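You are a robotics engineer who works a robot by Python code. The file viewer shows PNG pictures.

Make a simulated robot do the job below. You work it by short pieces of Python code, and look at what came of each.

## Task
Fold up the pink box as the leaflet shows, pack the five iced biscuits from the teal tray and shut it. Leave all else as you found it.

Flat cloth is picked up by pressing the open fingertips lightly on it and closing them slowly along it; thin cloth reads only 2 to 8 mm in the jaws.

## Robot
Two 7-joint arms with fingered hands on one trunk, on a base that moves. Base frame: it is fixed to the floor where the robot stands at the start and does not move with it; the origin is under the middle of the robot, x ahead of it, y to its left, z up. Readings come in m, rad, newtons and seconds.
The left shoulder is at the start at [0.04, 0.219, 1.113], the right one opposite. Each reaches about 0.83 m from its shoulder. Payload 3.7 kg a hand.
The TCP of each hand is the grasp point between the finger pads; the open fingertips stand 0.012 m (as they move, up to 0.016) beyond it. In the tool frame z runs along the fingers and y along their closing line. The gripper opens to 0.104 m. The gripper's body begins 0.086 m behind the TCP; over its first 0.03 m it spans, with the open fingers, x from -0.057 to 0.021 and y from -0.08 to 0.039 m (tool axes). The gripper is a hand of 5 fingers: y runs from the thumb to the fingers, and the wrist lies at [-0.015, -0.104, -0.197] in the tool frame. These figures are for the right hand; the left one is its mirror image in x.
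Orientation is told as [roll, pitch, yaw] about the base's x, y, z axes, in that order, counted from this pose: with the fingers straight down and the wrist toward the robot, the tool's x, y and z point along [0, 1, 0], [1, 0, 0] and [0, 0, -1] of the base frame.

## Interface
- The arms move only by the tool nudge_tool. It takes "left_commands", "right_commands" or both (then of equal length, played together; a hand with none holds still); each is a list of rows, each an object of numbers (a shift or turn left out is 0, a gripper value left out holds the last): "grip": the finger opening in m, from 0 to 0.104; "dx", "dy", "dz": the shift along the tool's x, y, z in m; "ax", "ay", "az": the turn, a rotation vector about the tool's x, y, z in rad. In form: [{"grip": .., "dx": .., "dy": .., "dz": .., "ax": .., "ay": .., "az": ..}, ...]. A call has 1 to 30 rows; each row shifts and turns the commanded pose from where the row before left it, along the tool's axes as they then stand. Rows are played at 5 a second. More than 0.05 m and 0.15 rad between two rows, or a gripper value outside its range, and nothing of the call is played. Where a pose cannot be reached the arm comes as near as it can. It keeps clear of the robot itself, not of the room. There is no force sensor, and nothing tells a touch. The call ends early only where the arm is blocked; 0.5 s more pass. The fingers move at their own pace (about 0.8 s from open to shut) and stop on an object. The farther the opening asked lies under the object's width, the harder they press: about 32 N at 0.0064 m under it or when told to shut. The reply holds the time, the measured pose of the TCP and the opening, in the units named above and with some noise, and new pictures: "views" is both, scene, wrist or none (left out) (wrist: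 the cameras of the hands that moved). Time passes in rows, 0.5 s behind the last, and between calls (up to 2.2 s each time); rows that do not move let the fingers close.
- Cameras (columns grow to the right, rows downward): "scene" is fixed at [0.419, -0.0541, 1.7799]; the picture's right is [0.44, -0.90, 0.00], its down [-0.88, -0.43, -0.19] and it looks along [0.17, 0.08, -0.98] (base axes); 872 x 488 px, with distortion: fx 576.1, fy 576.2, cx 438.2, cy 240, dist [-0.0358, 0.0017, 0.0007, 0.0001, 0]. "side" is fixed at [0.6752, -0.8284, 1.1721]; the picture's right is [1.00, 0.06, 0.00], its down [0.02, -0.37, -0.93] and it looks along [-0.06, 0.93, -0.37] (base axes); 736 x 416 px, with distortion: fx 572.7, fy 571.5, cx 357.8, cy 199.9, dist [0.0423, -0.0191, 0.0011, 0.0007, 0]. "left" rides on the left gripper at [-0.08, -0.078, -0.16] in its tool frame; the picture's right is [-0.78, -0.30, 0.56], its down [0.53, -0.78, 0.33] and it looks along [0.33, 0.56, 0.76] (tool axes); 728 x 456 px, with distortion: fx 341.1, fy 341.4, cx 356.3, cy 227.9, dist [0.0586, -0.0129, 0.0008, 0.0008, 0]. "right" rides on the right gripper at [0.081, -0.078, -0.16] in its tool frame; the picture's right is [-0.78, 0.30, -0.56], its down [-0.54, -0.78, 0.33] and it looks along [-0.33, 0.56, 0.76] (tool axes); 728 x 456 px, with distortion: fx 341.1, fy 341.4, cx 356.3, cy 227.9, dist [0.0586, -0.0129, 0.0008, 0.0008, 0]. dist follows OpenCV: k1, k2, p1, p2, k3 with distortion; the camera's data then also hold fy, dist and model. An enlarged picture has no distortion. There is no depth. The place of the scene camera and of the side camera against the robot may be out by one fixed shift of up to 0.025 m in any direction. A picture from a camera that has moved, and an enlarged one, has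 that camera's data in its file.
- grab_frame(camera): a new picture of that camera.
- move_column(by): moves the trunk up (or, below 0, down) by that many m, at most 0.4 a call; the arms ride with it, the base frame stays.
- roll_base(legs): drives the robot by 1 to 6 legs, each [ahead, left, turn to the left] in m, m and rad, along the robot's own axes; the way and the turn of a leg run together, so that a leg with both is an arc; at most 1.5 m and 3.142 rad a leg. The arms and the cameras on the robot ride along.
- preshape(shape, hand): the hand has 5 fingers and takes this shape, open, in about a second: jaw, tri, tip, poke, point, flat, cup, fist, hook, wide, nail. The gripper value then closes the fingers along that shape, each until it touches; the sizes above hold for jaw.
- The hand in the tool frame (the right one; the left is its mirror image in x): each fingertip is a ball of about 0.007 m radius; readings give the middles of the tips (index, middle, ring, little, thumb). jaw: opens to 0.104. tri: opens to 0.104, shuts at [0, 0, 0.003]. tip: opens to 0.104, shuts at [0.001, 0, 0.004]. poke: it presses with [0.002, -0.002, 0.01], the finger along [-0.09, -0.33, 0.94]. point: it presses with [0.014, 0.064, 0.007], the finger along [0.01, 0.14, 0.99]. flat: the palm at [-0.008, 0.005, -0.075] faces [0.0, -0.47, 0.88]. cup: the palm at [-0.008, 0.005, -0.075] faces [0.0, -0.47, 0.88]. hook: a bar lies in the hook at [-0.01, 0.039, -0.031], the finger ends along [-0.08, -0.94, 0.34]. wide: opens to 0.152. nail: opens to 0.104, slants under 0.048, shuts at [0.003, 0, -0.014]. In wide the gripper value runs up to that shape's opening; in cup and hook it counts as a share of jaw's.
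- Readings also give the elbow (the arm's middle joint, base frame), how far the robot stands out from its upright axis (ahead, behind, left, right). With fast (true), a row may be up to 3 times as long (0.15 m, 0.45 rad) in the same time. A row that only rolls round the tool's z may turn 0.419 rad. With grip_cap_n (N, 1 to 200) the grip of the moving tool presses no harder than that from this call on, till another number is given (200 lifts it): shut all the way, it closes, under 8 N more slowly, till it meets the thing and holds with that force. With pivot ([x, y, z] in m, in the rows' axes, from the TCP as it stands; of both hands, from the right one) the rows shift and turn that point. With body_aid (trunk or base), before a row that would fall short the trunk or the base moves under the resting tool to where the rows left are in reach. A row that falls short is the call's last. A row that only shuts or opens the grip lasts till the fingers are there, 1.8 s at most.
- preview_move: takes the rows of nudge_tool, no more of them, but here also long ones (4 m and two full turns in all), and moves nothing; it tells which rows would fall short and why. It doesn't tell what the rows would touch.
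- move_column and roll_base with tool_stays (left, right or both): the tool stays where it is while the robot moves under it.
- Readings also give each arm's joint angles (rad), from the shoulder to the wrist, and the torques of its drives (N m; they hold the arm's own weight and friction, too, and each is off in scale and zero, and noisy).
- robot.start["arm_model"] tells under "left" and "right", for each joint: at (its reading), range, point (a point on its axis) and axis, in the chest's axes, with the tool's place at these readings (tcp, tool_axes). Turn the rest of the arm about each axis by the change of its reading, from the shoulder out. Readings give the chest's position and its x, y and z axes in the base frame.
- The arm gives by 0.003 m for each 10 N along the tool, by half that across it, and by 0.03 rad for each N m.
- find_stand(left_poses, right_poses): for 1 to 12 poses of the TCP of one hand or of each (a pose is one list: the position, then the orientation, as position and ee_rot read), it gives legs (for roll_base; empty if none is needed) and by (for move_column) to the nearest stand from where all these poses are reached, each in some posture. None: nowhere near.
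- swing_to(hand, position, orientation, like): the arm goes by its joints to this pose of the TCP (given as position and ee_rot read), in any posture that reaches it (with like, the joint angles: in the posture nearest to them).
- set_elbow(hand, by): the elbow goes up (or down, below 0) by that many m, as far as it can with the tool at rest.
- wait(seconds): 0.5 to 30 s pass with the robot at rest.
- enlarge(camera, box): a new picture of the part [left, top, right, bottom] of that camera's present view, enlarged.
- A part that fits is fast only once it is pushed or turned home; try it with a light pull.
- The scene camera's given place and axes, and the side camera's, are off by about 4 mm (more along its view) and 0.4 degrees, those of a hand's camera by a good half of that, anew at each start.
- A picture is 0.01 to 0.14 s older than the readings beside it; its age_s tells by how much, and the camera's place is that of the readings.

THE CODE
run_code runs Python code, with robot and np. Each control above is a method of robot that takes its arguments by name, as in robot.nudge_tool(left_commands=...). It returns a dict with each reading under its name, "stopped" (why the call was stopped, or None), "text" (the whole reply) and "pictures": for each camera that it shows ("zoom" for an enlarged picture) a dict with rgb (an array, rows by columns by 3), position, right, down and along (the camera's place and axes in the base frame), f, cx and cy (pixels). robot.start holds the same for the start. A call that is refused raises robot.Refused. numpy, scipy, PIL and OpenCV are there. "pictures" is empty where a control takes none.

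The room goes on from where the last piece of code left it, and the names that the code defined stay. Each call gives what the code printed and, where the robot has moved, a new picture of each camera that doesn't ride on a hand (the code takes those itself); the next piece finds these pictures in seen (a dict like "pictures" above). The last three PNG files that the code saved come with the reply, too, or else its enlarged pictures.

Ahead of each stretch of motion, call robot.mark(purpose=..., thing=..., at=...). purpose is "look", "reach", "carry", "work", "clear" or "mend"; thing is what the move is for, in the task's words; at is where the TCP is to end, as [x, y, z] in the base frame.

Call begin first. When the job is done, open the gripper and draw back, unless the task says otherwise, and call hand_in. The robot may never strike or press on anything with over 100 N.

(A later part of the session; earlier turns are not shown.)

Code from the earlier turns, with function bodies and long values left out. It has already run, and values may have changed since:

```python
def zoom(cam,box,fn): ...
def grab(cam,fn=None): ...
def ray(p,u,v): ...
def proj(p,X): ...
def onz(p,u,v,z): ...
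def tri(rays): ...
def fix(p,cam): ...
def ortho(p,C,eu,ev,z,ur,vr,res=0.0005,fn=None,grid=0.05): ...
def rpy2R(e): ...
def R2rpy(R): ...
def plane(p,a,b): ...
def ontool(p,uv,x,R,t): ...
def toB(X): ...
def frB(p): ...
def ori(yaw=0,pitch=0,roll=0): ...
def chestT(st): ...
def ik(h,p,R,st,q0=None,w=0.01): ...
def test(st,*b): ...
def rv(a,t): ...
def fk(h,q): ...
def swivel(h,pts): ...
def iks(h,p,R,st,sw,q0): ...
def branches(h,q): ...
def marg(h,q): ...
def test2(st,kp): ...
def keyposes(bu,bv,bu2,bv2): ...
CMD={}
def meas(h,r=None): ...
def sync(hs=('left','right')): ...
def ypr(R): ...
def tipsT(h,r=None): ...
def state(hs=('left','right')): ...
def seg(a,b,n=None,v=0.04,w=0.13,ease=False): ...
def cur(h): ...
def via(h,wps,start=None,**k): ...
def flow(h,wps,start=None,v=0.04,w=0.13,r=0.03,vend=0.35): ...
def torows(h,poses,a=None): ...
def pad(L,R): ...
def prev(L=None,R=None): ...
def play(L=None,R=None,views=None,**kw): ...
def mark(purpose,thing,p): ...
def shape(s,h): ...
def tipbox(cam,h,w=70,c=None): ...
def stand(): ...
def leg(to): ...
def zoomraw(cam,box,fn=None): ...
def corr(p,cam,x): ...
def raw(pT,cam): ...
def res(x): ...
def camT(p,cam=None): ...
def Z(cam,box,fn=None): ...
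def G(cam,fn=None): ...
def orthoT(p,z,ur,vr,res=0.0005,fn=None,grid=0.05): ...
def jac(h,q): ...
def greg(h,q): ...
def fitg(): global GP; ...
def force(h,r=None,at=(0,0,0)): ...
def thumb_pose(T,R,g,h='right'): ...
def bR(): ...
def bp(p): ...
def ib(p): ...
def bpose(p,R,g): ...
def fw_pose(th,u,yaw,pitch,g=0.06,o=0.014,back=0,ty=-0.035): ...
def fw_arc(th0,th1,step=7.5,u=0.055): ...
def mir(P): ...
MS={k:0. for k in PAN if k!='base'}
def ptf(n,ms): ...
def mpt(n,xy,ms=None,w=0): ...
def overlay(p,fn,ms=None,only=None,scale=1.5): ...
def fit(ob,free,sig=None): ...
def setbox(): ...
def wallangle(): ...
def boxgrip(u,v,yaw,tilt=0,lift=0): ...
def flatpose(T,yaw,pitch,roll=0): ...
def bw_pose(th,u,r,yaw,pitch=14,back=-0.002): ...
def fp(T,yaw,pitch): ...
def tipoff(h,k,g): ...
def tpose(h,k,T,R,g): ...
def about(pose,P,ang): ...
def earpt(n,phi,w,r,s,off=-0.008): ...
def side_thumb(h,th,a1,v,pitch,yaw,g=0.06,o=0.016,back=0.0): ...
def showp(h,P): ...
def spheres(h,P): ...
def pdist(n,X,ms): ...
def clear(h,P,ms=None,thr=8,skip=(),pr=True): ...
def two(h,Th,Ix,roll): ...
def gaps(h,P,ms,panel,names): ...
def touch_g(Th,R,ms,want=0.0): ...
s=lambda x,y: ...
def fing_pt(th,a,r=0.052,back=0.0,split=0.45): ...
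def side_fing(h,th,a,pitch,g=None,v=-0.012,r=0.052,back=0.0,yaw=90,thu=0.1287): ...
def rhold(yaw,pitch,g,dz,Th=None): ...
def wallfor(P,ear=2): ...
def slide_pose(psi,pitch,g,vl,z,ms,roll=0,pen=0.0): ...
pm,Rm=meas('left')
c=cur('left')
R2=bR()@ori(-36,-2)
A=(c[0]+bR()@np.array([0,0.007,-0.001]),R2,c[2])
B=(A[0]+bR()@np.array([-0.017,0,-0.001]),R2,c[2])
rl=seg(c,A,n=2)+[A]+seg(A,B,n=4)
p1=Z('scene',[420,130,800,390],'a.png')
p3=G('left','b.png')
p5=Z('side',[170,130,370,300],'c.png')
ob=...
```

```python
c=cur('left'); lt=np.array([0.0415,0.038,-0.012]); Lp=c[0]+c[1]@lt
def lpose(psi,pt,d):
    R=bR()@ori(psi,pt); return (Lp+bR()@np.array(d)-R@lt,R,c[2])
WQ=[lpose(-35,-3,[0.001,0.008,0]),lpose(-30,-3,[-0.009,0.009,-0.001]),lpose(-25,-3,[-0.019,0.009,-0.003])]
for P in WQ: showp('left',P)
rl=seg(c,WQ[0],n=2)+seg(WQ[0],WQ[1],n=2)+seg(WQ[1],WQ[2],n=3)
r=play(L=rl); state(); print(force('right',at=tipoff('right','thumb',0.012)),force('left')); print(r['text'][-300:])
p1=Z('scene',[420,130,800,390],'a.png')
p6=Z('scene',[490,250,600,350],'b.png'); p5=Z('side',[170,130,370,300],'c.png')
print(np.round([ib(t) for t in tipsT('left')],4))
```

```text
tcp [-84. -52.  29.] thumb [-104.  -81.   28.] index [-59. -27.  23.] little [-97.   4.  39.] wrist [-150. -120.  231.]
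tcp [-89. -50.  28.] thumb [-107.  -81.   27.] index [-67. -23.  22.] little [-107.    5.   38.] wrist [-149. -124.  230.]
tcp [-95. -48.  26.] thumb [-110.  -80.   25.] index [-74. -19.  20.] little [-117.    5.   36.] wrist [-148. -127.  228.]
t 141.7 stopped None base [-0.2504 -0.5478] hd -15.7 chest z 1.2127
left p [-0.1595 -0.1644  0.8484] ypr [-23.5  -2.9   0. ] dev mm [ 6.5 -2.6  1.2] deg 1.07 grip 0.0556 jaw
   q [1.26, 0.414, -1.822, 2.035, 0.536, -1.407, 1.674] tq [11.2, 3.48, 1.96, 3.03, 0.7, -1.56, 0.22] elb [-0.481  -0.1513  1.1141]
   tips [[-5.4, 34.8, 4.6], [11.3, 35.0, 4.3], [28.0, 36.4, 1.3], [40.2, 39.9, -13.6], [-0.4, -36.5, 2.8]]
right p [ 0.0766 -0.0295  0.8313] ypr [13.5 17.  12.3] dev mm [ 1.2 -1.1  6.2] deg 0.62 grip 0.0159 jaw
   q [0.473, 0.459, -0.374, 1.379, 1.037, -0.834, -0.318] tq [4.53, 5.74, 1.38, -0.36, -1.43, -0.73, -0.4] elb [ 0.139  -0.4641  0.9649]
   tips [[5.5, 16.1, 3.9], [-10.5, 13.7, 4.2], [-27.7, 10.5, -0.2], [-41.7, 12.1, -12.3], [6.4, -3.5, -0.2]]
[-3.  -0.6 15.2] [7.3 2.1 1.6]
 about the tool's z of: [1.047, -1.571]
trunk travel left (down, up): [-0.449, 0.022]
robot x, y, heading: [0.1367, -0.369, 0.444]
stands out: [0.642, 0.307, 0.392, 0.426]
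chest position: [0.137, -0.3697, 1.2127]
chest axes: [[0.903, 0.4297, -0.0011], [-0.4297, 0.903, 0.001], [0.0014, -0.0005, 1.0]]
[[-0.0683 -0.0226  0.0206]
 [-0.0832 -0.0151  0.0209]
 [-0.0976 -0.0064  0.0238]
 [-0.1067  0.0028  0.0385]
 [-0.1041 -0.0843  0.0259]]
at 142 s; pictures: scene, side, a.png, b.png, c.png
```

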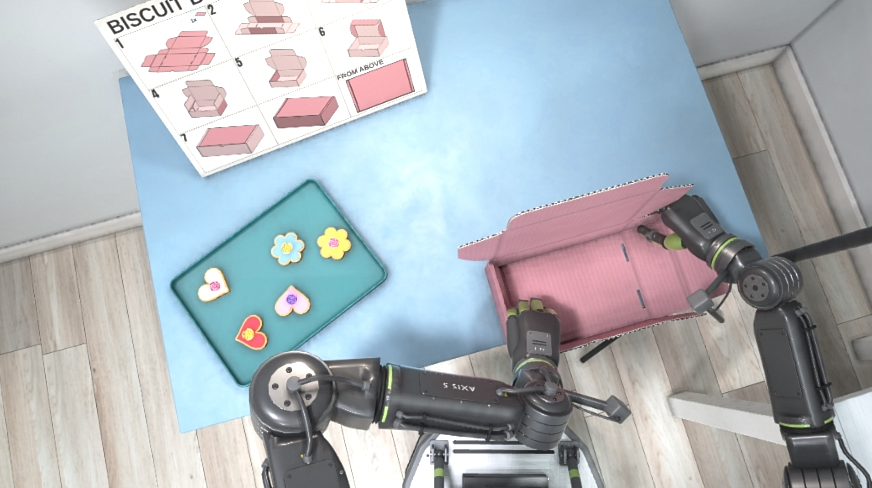

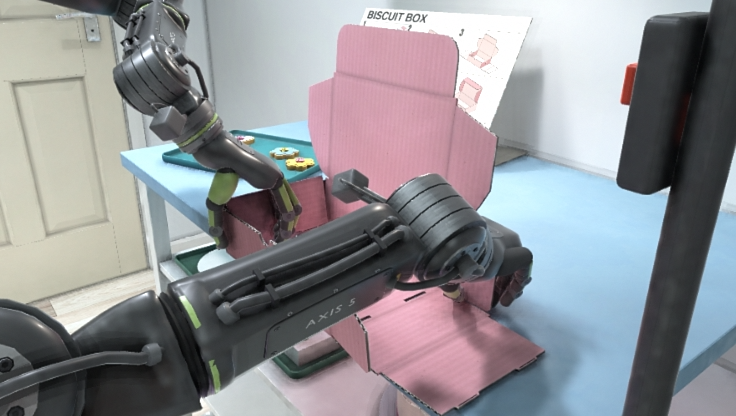

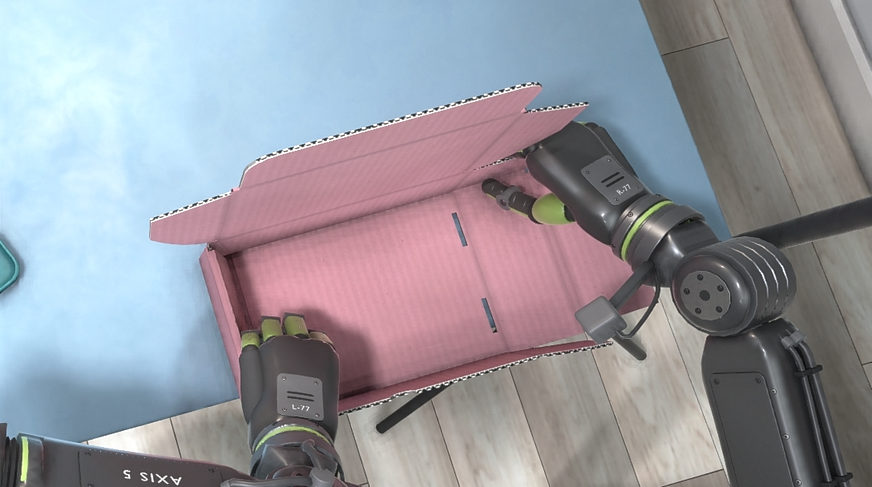

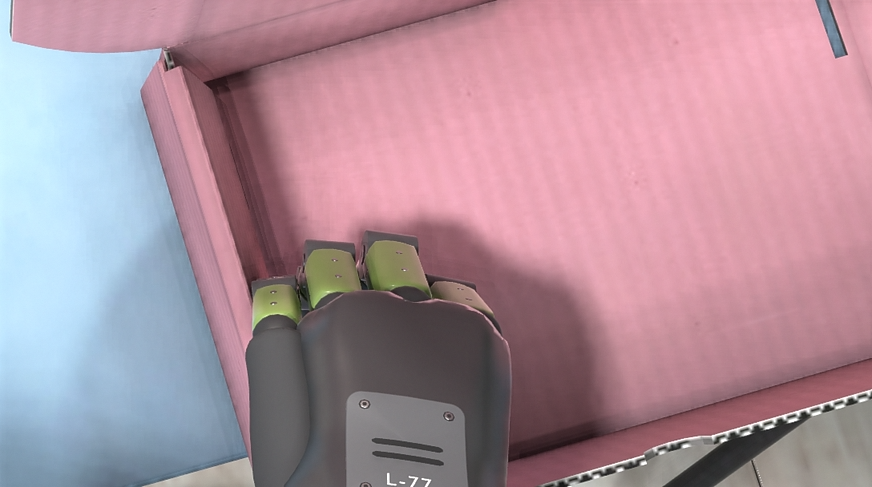

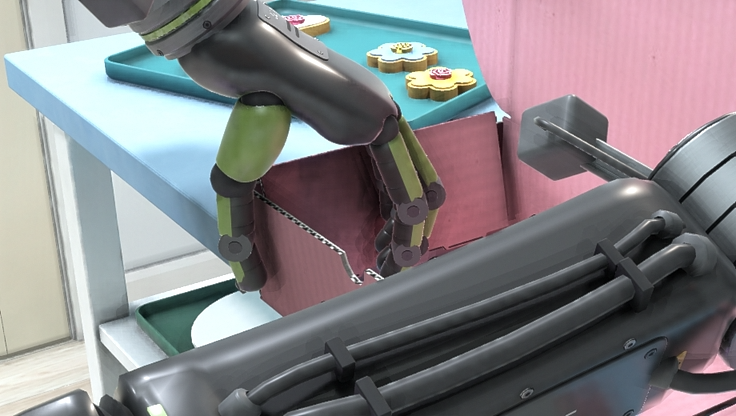

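```python
p3=G('left','b.png'); p8=Z('scene',[495,245,555,305],'c.png'); p9=Z('side',[285,165,345,235],'d.png')
```

```text
at 142 s; pictures: b.png, c.png, d.png
```

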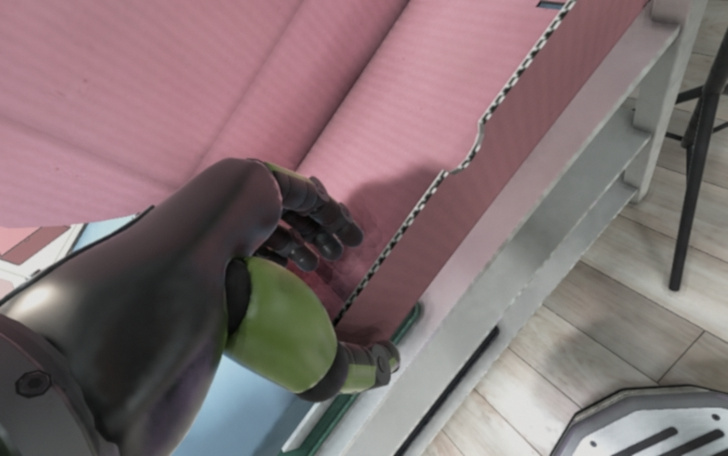

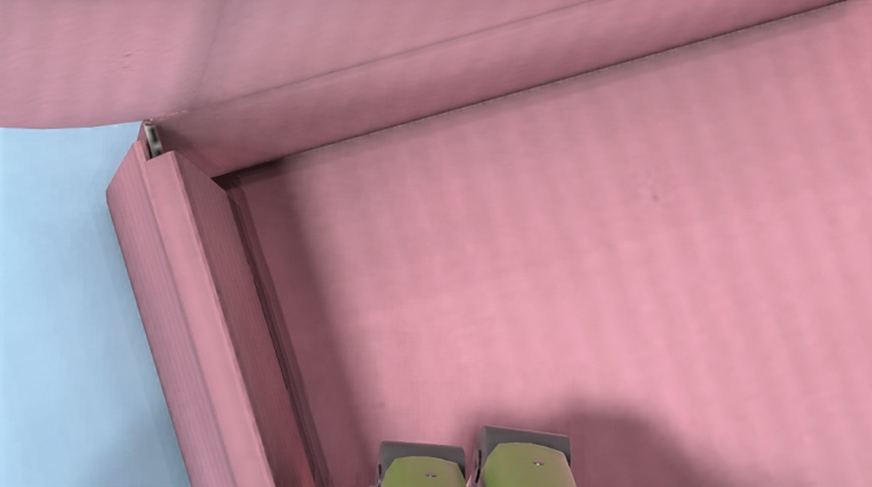

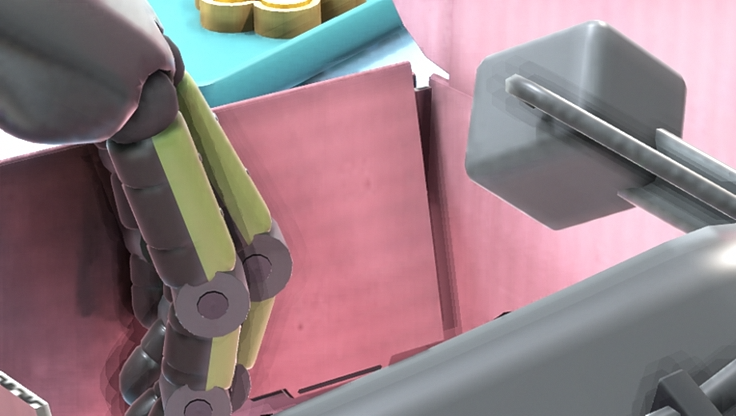

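```python
MS.update(spineL=55,innerL=112)
ob=[(p1,(460,229),'base',(114,40),1.5),(p1,(489,315),'base',(114,-40),1.5),(p1,(588,105),'flapR',(169,267),0),(p1,(151,221),'flapL',(-169,267),0),(p8,(149,122),'back',(-117.5,145)),
    (p8,(226,189),'innerL',(-263,70.5),-1.5),(p9,(443,341),'innerL',(-263,70.5),-1.5),(p8,(107,189),'sideL',(-120,78),-1.5),(p8,(137,140),'sideL',(-189,78),-1.5),(p3,(444,172),'front',(-11,-145)),(p3,(482,120),'front',(11,-145))]
fit(ob,['u','v','yaw','sideL','innerL','front','back']); setbox()
print('tab tip',ib(mpt('innerL',(-266,40))), 'top',ib(mpt('innerL',(-195.5,40))))
print(ib(tri([(p8,(226,189)),(p9,(443,341))])) if False else '')
overlay(p9,'a.png',only=['base','innerL','spineL','sideL','back']); overlay(p8,'b.png',only=['base','innerL','spineL','sideL','back'])
print(np.round([ib(t) for t in tipsT('left')],4))
```

```text
{'u': -80.3, 'v': -103.5, 'yaw': 0.2, 'sideL': 90.1, 'innerL': 113.1, 'front': 83.0, 'back': 85.8} res mm [1.1 0.5 2.  1.5 0.8 1.  2.4 0.6 0.8 0.6 1.1]
tab tip [-0.1001  0.04    0.0052] top [-0.1146  0.04    0.0742]

[[-0.0606 -0.0312  0.0206]
 [-0.0758 -0.0242  0.0209]
 [-0.0905 -0.0161  0.0238]
 [-0.1    -0.0073  0.0385]
 [-0.0938 -0.0943  0.0259]]
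at 142 s; pictures: a.png, b.png
```

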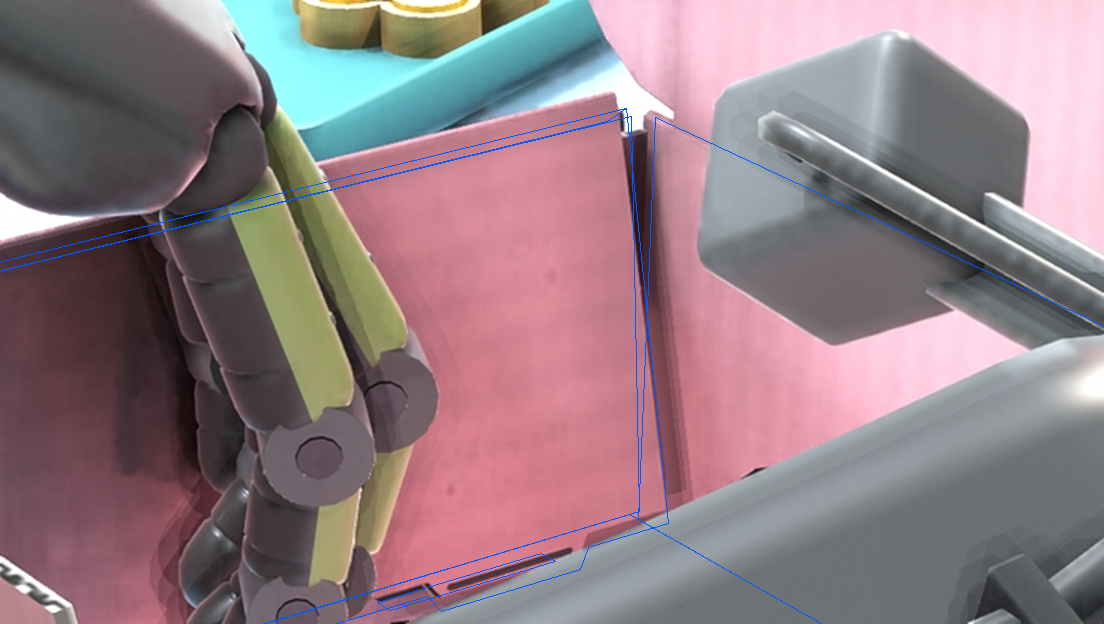

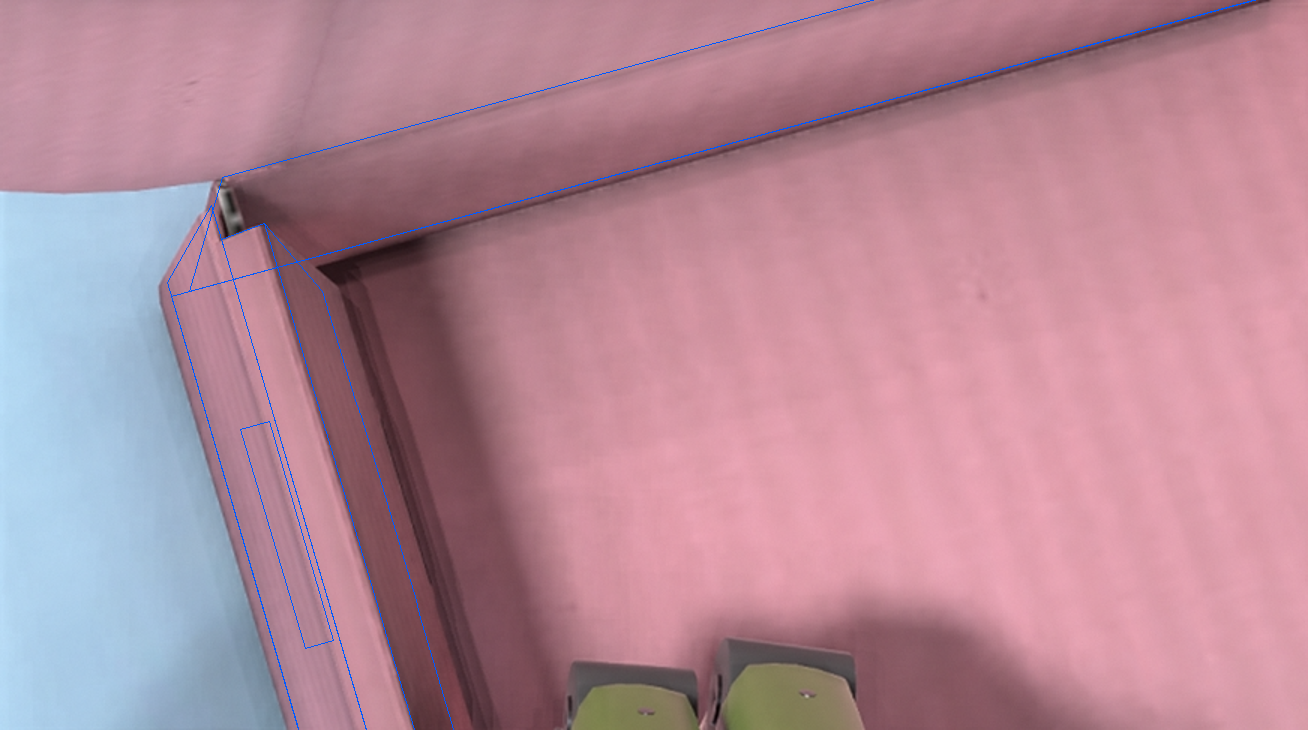

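```python
c=cur('left'); pm,Rm=meas('left'); print(ib(pm),ib(c[0]),ypr(bR().T@c[1]))
def frontfor(P):
    for w in np.arange(75,100,0.5):
        ms=dict(MS); ms['front']=w
        if gaps('left',P,ms,'front',['thumb'])['thumb']>=0: return w
    return w
print('now',frontfor((pm,Rm,0.056)))
Lm=pm+Rm@lt
for pt,dz,g in ((-9,-0.005,0.056),(-9,-0.008,0.056),(-12,-0.005,0.056),(-12,-0.008,0.056),(-6,-0.008,0.056),(-9,-0.005,0.048)):
    R=bR()@ori(-24,pt); l2=lt.copy(); l2[1]=g/2+0.010; P=(Lm+[0,0,dz]-R@l2,R,g); print(pt,dz,g,frontfor(P),end=' '); showp('left',P); clear('left',P,MS,thr=5)
```

```text
[-0.0795 -0.0606  0.0269] [-0.0859 -0.0579  0.0257] [-22.7  -3.    0. ]
now 84.0
-9 -0.005 0.056 86.5 tcp [-80. -61.  26.] thumb [-94. -94.  29.] index [-61. -33.  17.] little [-103.   -8.   32.] wrist [-123. -121.  237.]
    front:thumb2 -3, spineL:little3 4, innerL:littleTip -6
-9 -0.008 0.056 87.0 tcp [-80. -61.  23.] thumb [-94. -94.  26.] index [-61. -33.  14.] little [-103.   -8.   29.] wrist [-123. -121.  234.]
    base:indexTip 4, front:thumb2 -4, spineL:little3 4, innerL:littleTip -7
-12 -0.005 0.056 87.0 tcp [-80. -62.  28.] thumb [-94. -94.  33.] index [-61. -33.  17.] little [-103.   -8.   32.] wrist [-119. -111.  242.]
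    front:thumb2 -4, innerL:littleTip -6
-12 -0.008 0.056 88.0 tcp [-80. -62.  25.] thumb [-94. -94.  30.] index [-61. -33.  14.] little [-103.   -8.   29.] wrist [-119. -111.  239.]
    base:indexTip 4, front:thumb2 -4, spineL:little3 5, innerL:littleTip -7
-6 -0.008 0.056 85.5 tcp [-80. -61.  21.] thumb [-94. -94.  22.] index [-60. -32.  13.] little [-103.   -8.   29.] wrist [-127. -131.  228.]
    base:indexTip 3, front:thumb2 -2, spineL:little3 3, innerL:littleTip -7
-9 -0.005 0.048 91.0 tcp [-78. -58.  25.] thumb [-91. -87.  27.] index [-61. -33.  17.] little [-103.   -8.   32.] wrist [-121. -117.  236.]
    front:thumb2 -8, innerL:littleTip -6
at 142 s; pictures: none, as the robot has not moved
```

```python
Lp=c[0]+c[1]@lt
def lpose(psi,pt,d,g):
    R=bR()@ori(psi,pt); l2=lt.copy(); l2[1]=g/2+0.010; return (Lp+bR()@np.array(d)-R@l2,R,g)
A=lpose(-22.7,-3,[0.009,-0.001,0],0.056); B=lpose(-24,-10,[0.009,-0.001,-0.006],0.052); C=lpose(-24,-10,[-0.005,-0.001,-0.006],0.052)
rl=seg(c,A,n=1)+[(p,R,0.052) for p,R,g in seg(A,B,n=2)]+[B]+seg(B,C,n=3)
r=play(L=rl); state(); print(force('right',at=tipoff('right','thumb',0.012)),force('left'))
p1=Z('scene',[420,130,800,390],'a.png')
p3=G('left','e.png'); p8=Z('scene',[490,240,550,300],'b.png'); p9=Z('side',[285,165,345,235],'c.png')
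```

```text
t 143.6 stopped None base [-0.2504 -0.5478] hd -15.7 chest z 1.2128
left p [-0.1648 -0.1666  0.8455] ypr [-24.8 -10.1   0.1] dev mm [ 7.  -4.2 -0.1] deg 1.01 grip 0.0522 jaw
   q [1.283, 0.428, -1.794, 1.983, 0.705, -1.349, 1.569] tq [12.49, 3.3, 2.39, 2.46, 0.59, -1.57, 0.17] elb [-0.4838 -0.146   1.1229]
   tips [[-6.5, 32.6, 4.4], [10.3, 33.5, 4.2], [27.2, 33.6, 1.3], [39.9, 39.1, -13.4], [0.1, -33.9, 2.4]]
right p [ 0.0762 -0.0296  0.8312] ypr [13.5 17.  12.3] dev mm [ 0.9 -1.2  6.1] deg 0.62 grip 0.0159 jaw
   q [0.473, 0.459, -0.374, 1.379, 1.037, -0.833, -0.319] tq [4.74, 6.12, 1.39, -0.64, -1.54, -0.68, -0.34] elb [ 0.139  -0.4641  0.9649]
   tips [[5.5, 16.1, 3.9], [-10.5, 13.7, 4.2], [-27.7, 10.5, -0.2], [-41.7, 12.1, -12.3], [6.4, -3.5, -0.2]]
[-3.2 -0.8 15.3] [7.2 1.7 1.1]
at 144 s; pictures: scene, side, e.png, b.png, c.png
```

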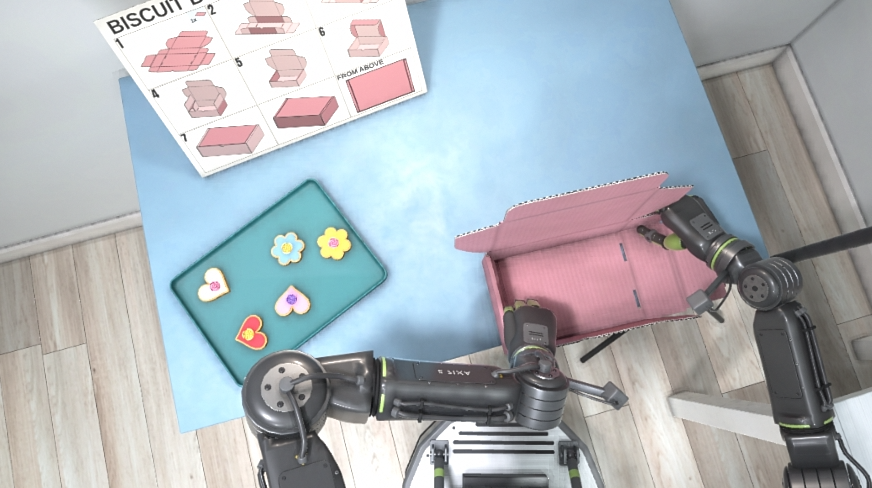

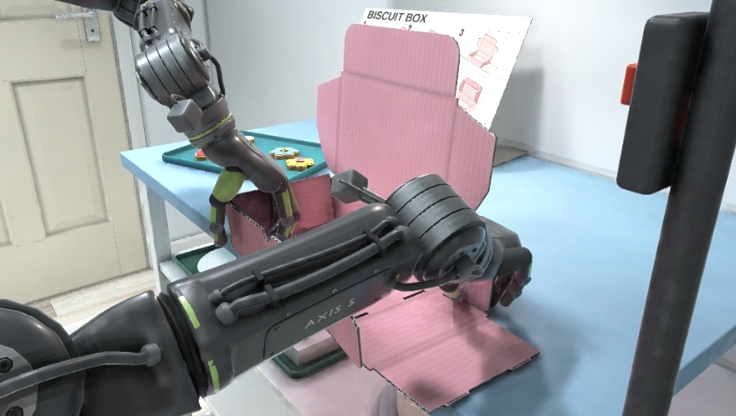

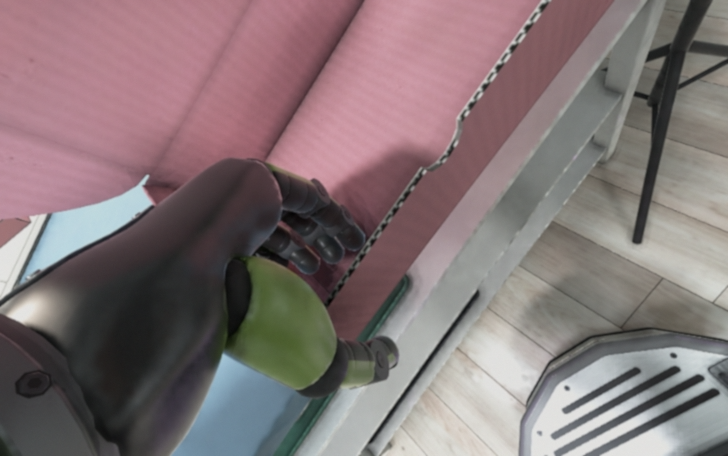

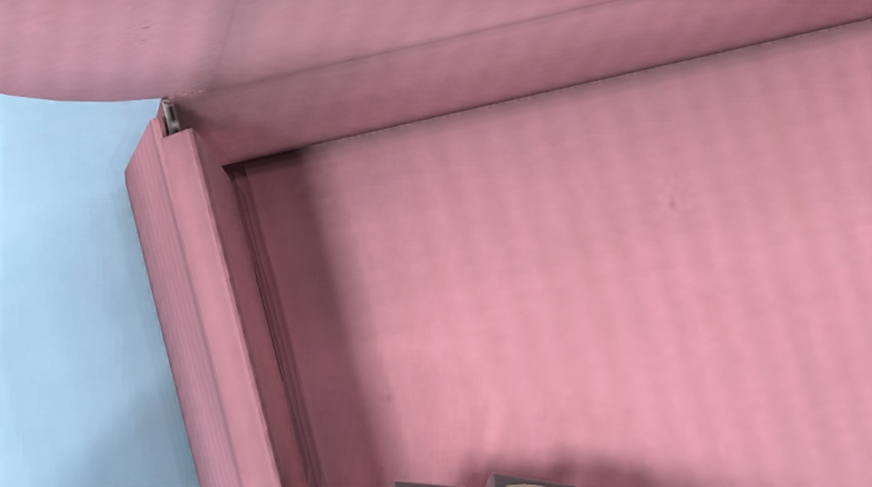

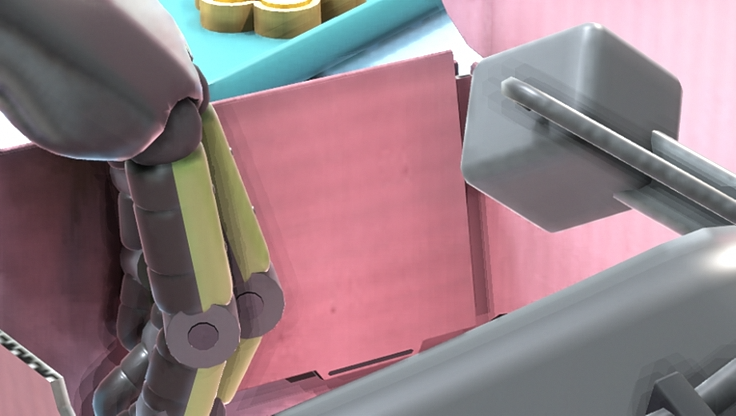

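```python
p2=Z('side',[200,150,420,410],'b.png')
ob=[(p1,(458,229),'base',(114,40),1.5),(p1,(484,315),'base',(114,-40),1.5),(p1,(587,108),'flapR',(169,267),0),(p8,(168,100),'back',(-117.5,145)),
    (p8,(230,175),'innerL',(-263,70.5),-1.5),(p9,(476,326),'innerL',(-263,70.5),-1.5),(p8,(125,173),'sideL',(-120,78),-1.5),(p8,(156,118),'sideL',(-189,78),-1.5),(p3,(423,170),'front',(-11,-145)),(p3,(460,119),'front',(11,-145))]
fit(ob[2:],['u','v','yaw','sideL','innerL','front','back']); setbox()
print('tab tip',ib(mpt('innerL',(-266,40))), 'top',ib(mpt('innerL',(-195.5,40))))
overlay(p1,'a.png'); overlay(p3,'c.png',only=['base','front'])
print(np.round([ib(t) for t in tipsT('left')],4))
```

```text
{'u': -84.9, 'v': -95.3, 'yaw': -2.0, 'sideL': 90.7, 'innerL': 115.1, 'front': 84.2, 'back': 87.1} res mm [2.  0.9 1.3 2.3 0.8 0.9 0.4 0.8]
tab tip [-0.1026  0.04    0.0046] top [-0.1138  0.04    0.0742]
[[-0.0592 -0.0477  0.0139]
 [-0.0744 -0.0403  0.014 ]
 [-0.0897 -0.0332  0.0169]
 [-0.0983 -0.0209  0.0304]
 [-0.0904 -0.1052  0.0276]]
at 144 s; pictures: b.png, a.png, c.png
```

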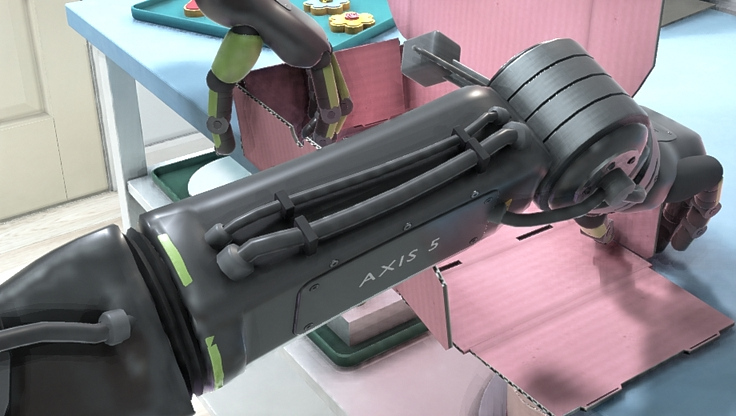

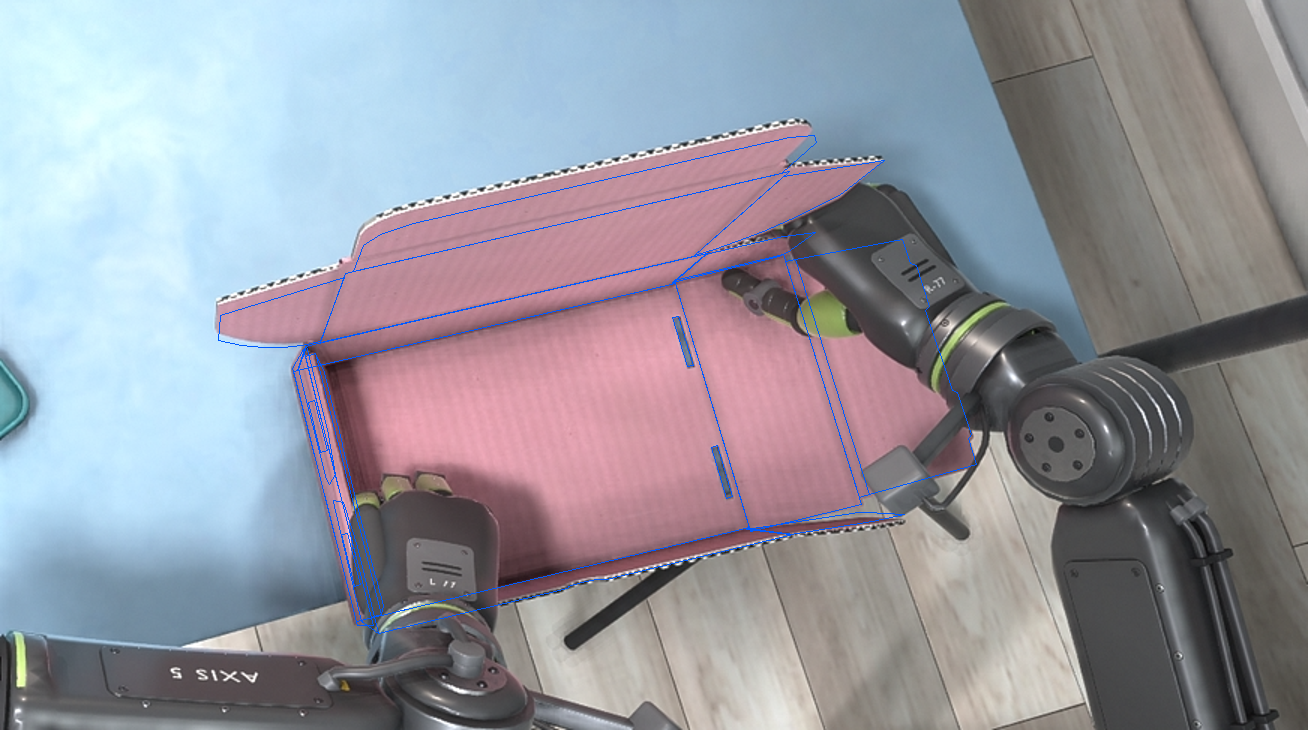

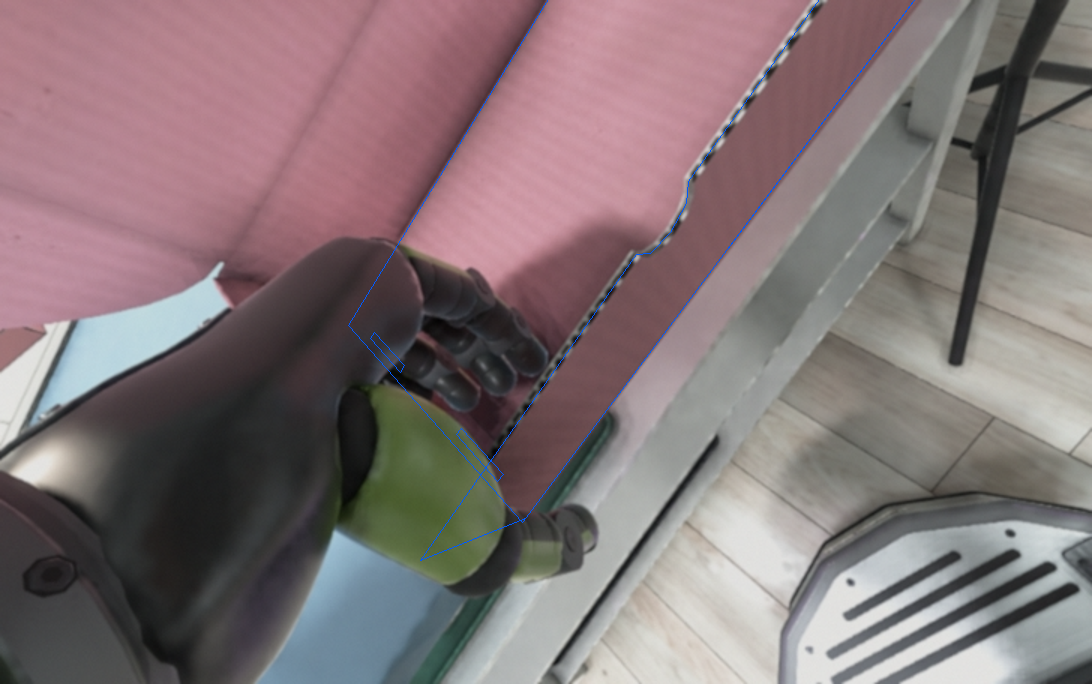

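```python
c=cur('left'); pm,Rm=meas('left'); print(ib(pm),ib(c[0]),ypr(bR().T@c[1]),'front now',frontfor((pm,Rm,0.052)))
Ix=ib(tipsT('left')[0]); Ix[2]=0.010
def innerfor(P):
    for a in np.arange(160,200,0.5):
        ms=dict(MS); ms.update(spineL=62,innerL=a-62,sideL=90)
        if min(gaps('left',P,ms,'innerL',['little','ring','palm']).values())>=0: return a
    return a
print('inner now',innerfor((pm,Rm,0.052)))
for psi,pt,g in ((-22,-10,0.052),(-22,-10,0.04),(-22,-10,0.032),(-12,-10,0.032),(-2,-10,0.032),(-2,-15,0.032),(-12,-12,0.036),(-2,-16,0.036),(5,-16,0.036)):
    P=tpose('left','index',Ix,ori(psi,pt),g); print(psi,pt,g,'front',frontfor(P),'inner',innerfor(P),end=' '); showp('left',P); clear('left',P,MS,thr=5,skip=('base',))
```

```text
[-0.0773 -0.074   0.024 ] [-0.0845 -0.0701  0.0241] [-21.7 -10.    0. ] front now 77.0
inner now 175.5
-22 -10 0.052 front 76.5 inner 176.0 tcp [-77. -75.  20.] thumb [ -89. -106.   23.] index [-59. -48.  10.] little [-102.  -24.   25.] wrist [-116. -133.  232.]
    spineL:little3 4, innerL:littleTip -5, table:indexTip 3
-22 -10 0.04 front 83.5 inner 176.0 tcp [-75. -70.  19.] thumb [-85. -95.  20.] index [-59. -48.  10.] little [-102.  -24.   25.] wrist [-114. -127.  231.]
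    front:thumb3 1, innerL:littleTip -5, table:indexTip 3
-22 -10 0.032 front 89.5 inner 176.0 tcp [-73. -66.  18.] thumb [-82. -88.  19.] index [-59. -48.  10.] little [-102.  -24.   25.] wrist [-113. -124.  230.]
    front:thumb3 -4, innerL:littleTip -5, table:indexTip 3
-12 -10 0.032 front 87.0 inner 180.0 tcp [-70. -68.  18.] thumb [-75. -91.  19.] index [-59. -48.  10.] little [-106.  -32.   25.] wrist [ -99. -132.  230.]
    front:thumb3 -1, earFL:littleTip 3, spineL:little3 2, innerL:little1 -7, table:indexTip 3
-2 -10 0.032 front 85.5 inner 199.5 tcp [-66. -70.  18.] thumb [-67. -93.  19.] index [-59. -48.  10.] little [-107.  -41.   25.] wrist [ -83. -137.  230.]
    front:thumb3 -1, earFL:little3 -0, sideL:little3 2, spineL:little3 -2, innerL:little2 -8, table:indexTip 3
-2 -15 0.032 front 88.0 inner 199.5 tcp [-66. -69.  20.] thumb [-67. -92.  23.] index [-59. -48.  10.] little [-107.  -39.   25.] wrist [ -83. -118.  237.]
    front:thumb2 -4, earFL:little3 0, sideL:little3 2, spineL:little3 -3, innerL:little2 -8, table:indexTip 3
-12 -12 0.036 front 84.5 inner 180.0 tcp [-70. -70.  19.] thumb [-75. -95.  21.] index [-59. -48.  10.] little [-105.  -32.   25.] wrist [ -97. -126.  233.]
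    front:thumb2 -0, earFL:littleTip 3, spineL:little3 2, innerL:littleTip -7, table:indexTip 3
-2 -16 0.036 front 86.5 inner 199.5 tcp [-66. -71.  21.] thumb [-67. -96.  25.] index [-59. -48.  10.] little [-107.  -39.   25.] wrist [ -83. -116.  239.]
    front:thumb2 -2, earFL:little3 0, sideL:little3 2, spineL:little3 -3, innerL:little2 -8, table:indexTip 3
5 -16 0.036 front 86.0 inner 199.5 tcp [-63. -71.  21.] thumb [-61. -96.  25.] index [-59. -48.  10.] little [-108.  -45.   25.] wrist [ -74. -118.  239.]
    front:thumb2 -2, earFL:little3 -3, sideL:little3 -1, spineL:little3 -5, innerL:little3 -9, table:indexTip 3
at 144 s; pictures: none, as the robot has not moved
```

```python
c=cur('right'); tp=np.array([0.004,-0.004,-0.0005]); Tp=c[0]+c[1]@tp
y,pt,ro=ypr(c[1]); R2=ori(y,pt+1,ro-4); P2=(Tp-R2@tp-[0,0,0.006],R2,0.017)
rr=seg(c,P2,n=2)
c=cur('left'); B=(c[0]+bR()@np.array([-0.015,-0.001,0]),c[1],c[2])
rl=[c]*2+seg(c,B,n=4)
r=play(L=rl,R=rr); state(); print(force('right',at=tipoff('right','thumb',0.012)),force('left'))
p1=Z('scene',[420,130,800,390],'a.png')
p3=G('left','e.png'); p8=Z('scene',[485,235,545,295],'b.png'); p9=Z('side',[285,165,345,235],'c.png')
```

```text
t 145.3 stopped None base [-0.2506 -0.5478] hd -15.6 chest z 1.2122
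left p [-0.178  -0.1653  0.8478] ypr [-25.6 -10.1   0.2] dev mm [ 8.8 -2.5  2.2] deg 1.84 grip 0.0521 jaw
   q [1.286, 0.471, -1.799, 2.018, 0.7, -1.335, 1.548] tq [11.53, 5.22, 1.01, 1.9, 1.24, -2.75, 0.36] elb [-0.4988 -0.1495  1.1282]
   tips [[-6.5, 32.6, 4.4], [10.3, 33.5, 4.2], [27.2, 33.6, 1.3], [42.7, 35.1, -11.6], [0.1, -33.9, 2.4]]
right p [ 0.0741 -0.028   0.829 ] ypr [13.4 18.4  8.6] dev mm [-1.3  0.4  9.5] deg 1.06 grip 0.0169 jaw
   q [0.449, 0.454, -0.384, 1.414, 0.962, -0.789, -0.305] tq [2.76, 7.42, 1.59, -3.51, -2.49, -0.91, -0.59] elb [ 0.1354 -0.4707  0.9635]
   tips [[5.5, 16.1, 3.9], [-10.5, 13.7, 4.2], [-27.7, 10.5, -0.2], [-41.7, 12.1, -12.3], [10.9, -2.7, -1.3]]
[-6.6 -4.1 21.5] [11.5  2.1  2.1]
at 145 s; pictures: scene, side, e.png, b.png, c.png
```

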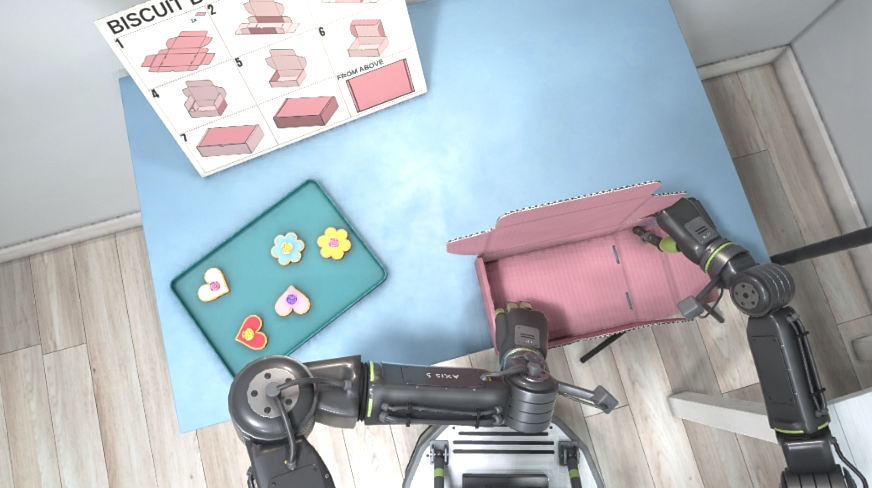

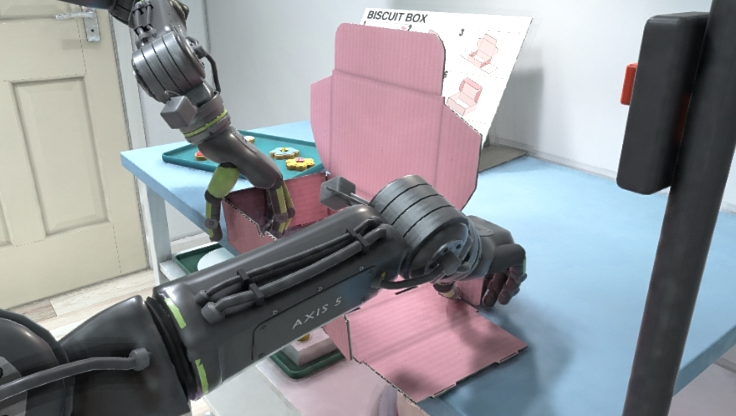

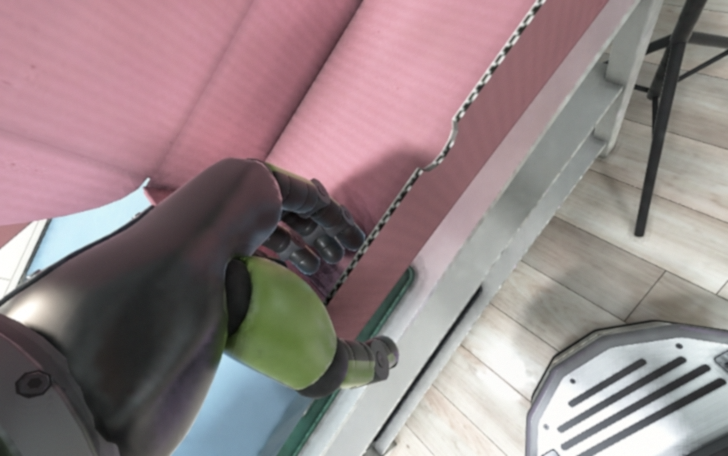

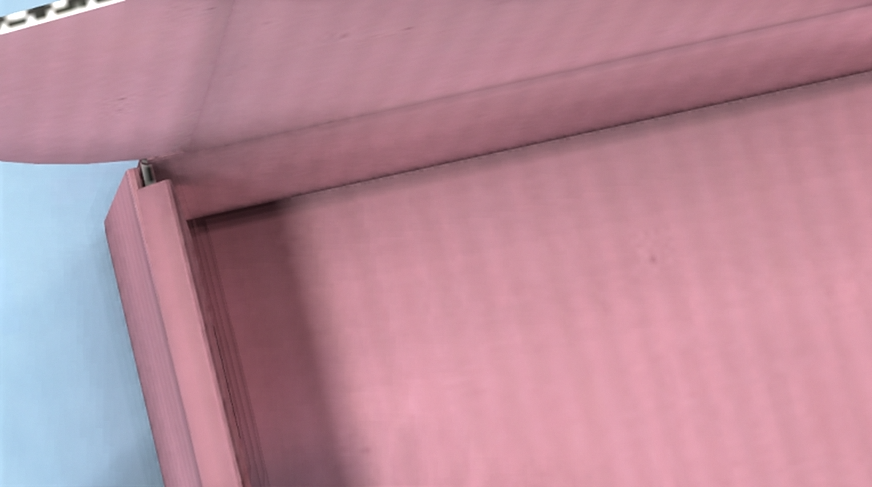

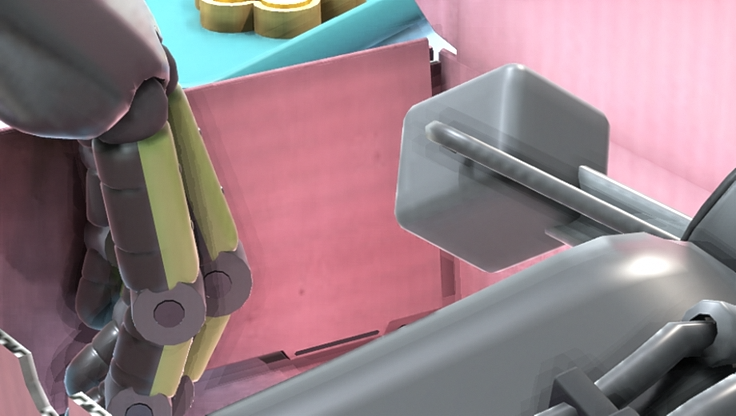

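```python
MS.update(spineL=65,innerL=110)
ob=[(p1,(446,230),'base',(114,40),1.5),(p1,(473,317),'base',(114,-40),1.5),(p8,(146,161),'back',(-117.5,145)),
    (p8,(193,233),'innerL',(-263,70.5),-1.5),(p9,(443,306),'innerL',(-263,70.5),-1.5),(p8,(105,222),'sideL',(-120,78),-1.5),(p8,(128,168),'sideL',(-189,78),-1.5),(p3,(419,169),'front',(-11,-145)),(p3,(455,118),'front',(11,-145))]
fit(ob[2:],['u','v','yaw','sideL','innerL','front','back'])
overlay(p1,'a.png'); overlay(p9,'b.png',only=['base','innerL','spineL','sideL']); overlay(p3,'c.png',only=['base','front'])
setbox(); print('tab tip',ib(mpt('innerL',(-266,40))), 'top',ib(mpt('innerL',(-195.5,40))))
print(np.round([ib(t) for t in tipsT('left')],4));print(np.round([ib(t) for t in tipsT('right')],4))
```

```text
{'u': -97.8, 'v': -95.8, 'yaw': -2.9, 'sideL': 89.6, 'innerL': 109.3, 'front': 83.7, 'back': 88.1} res mm [0.2 1.2 2.9 0.2 0.7 0.5 0.5]
tab tip [-0.1071  0.04    0.0032] top [-0.1146  0.04    0.0733]
[[-0.0585 -0.0471  0.0162]
 [-0.0737 -0.0398  0.0163]
 [-0.089  -0.0327  0.0192]
 [-0.1018 -0.0233  0.0317]
 [-0.0897 -0.1046  0.0299]]
[[0.1587 0.0907 0.0097]
 [0.1743 0.093  0.0063]
 [0.1923 0.0936 0.0068]
 [0.208  0.0958 0.0166]
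 [0.1588 0.0705 0.0095]]
at 145 s; pictures: a.png, b.png, c.png
```

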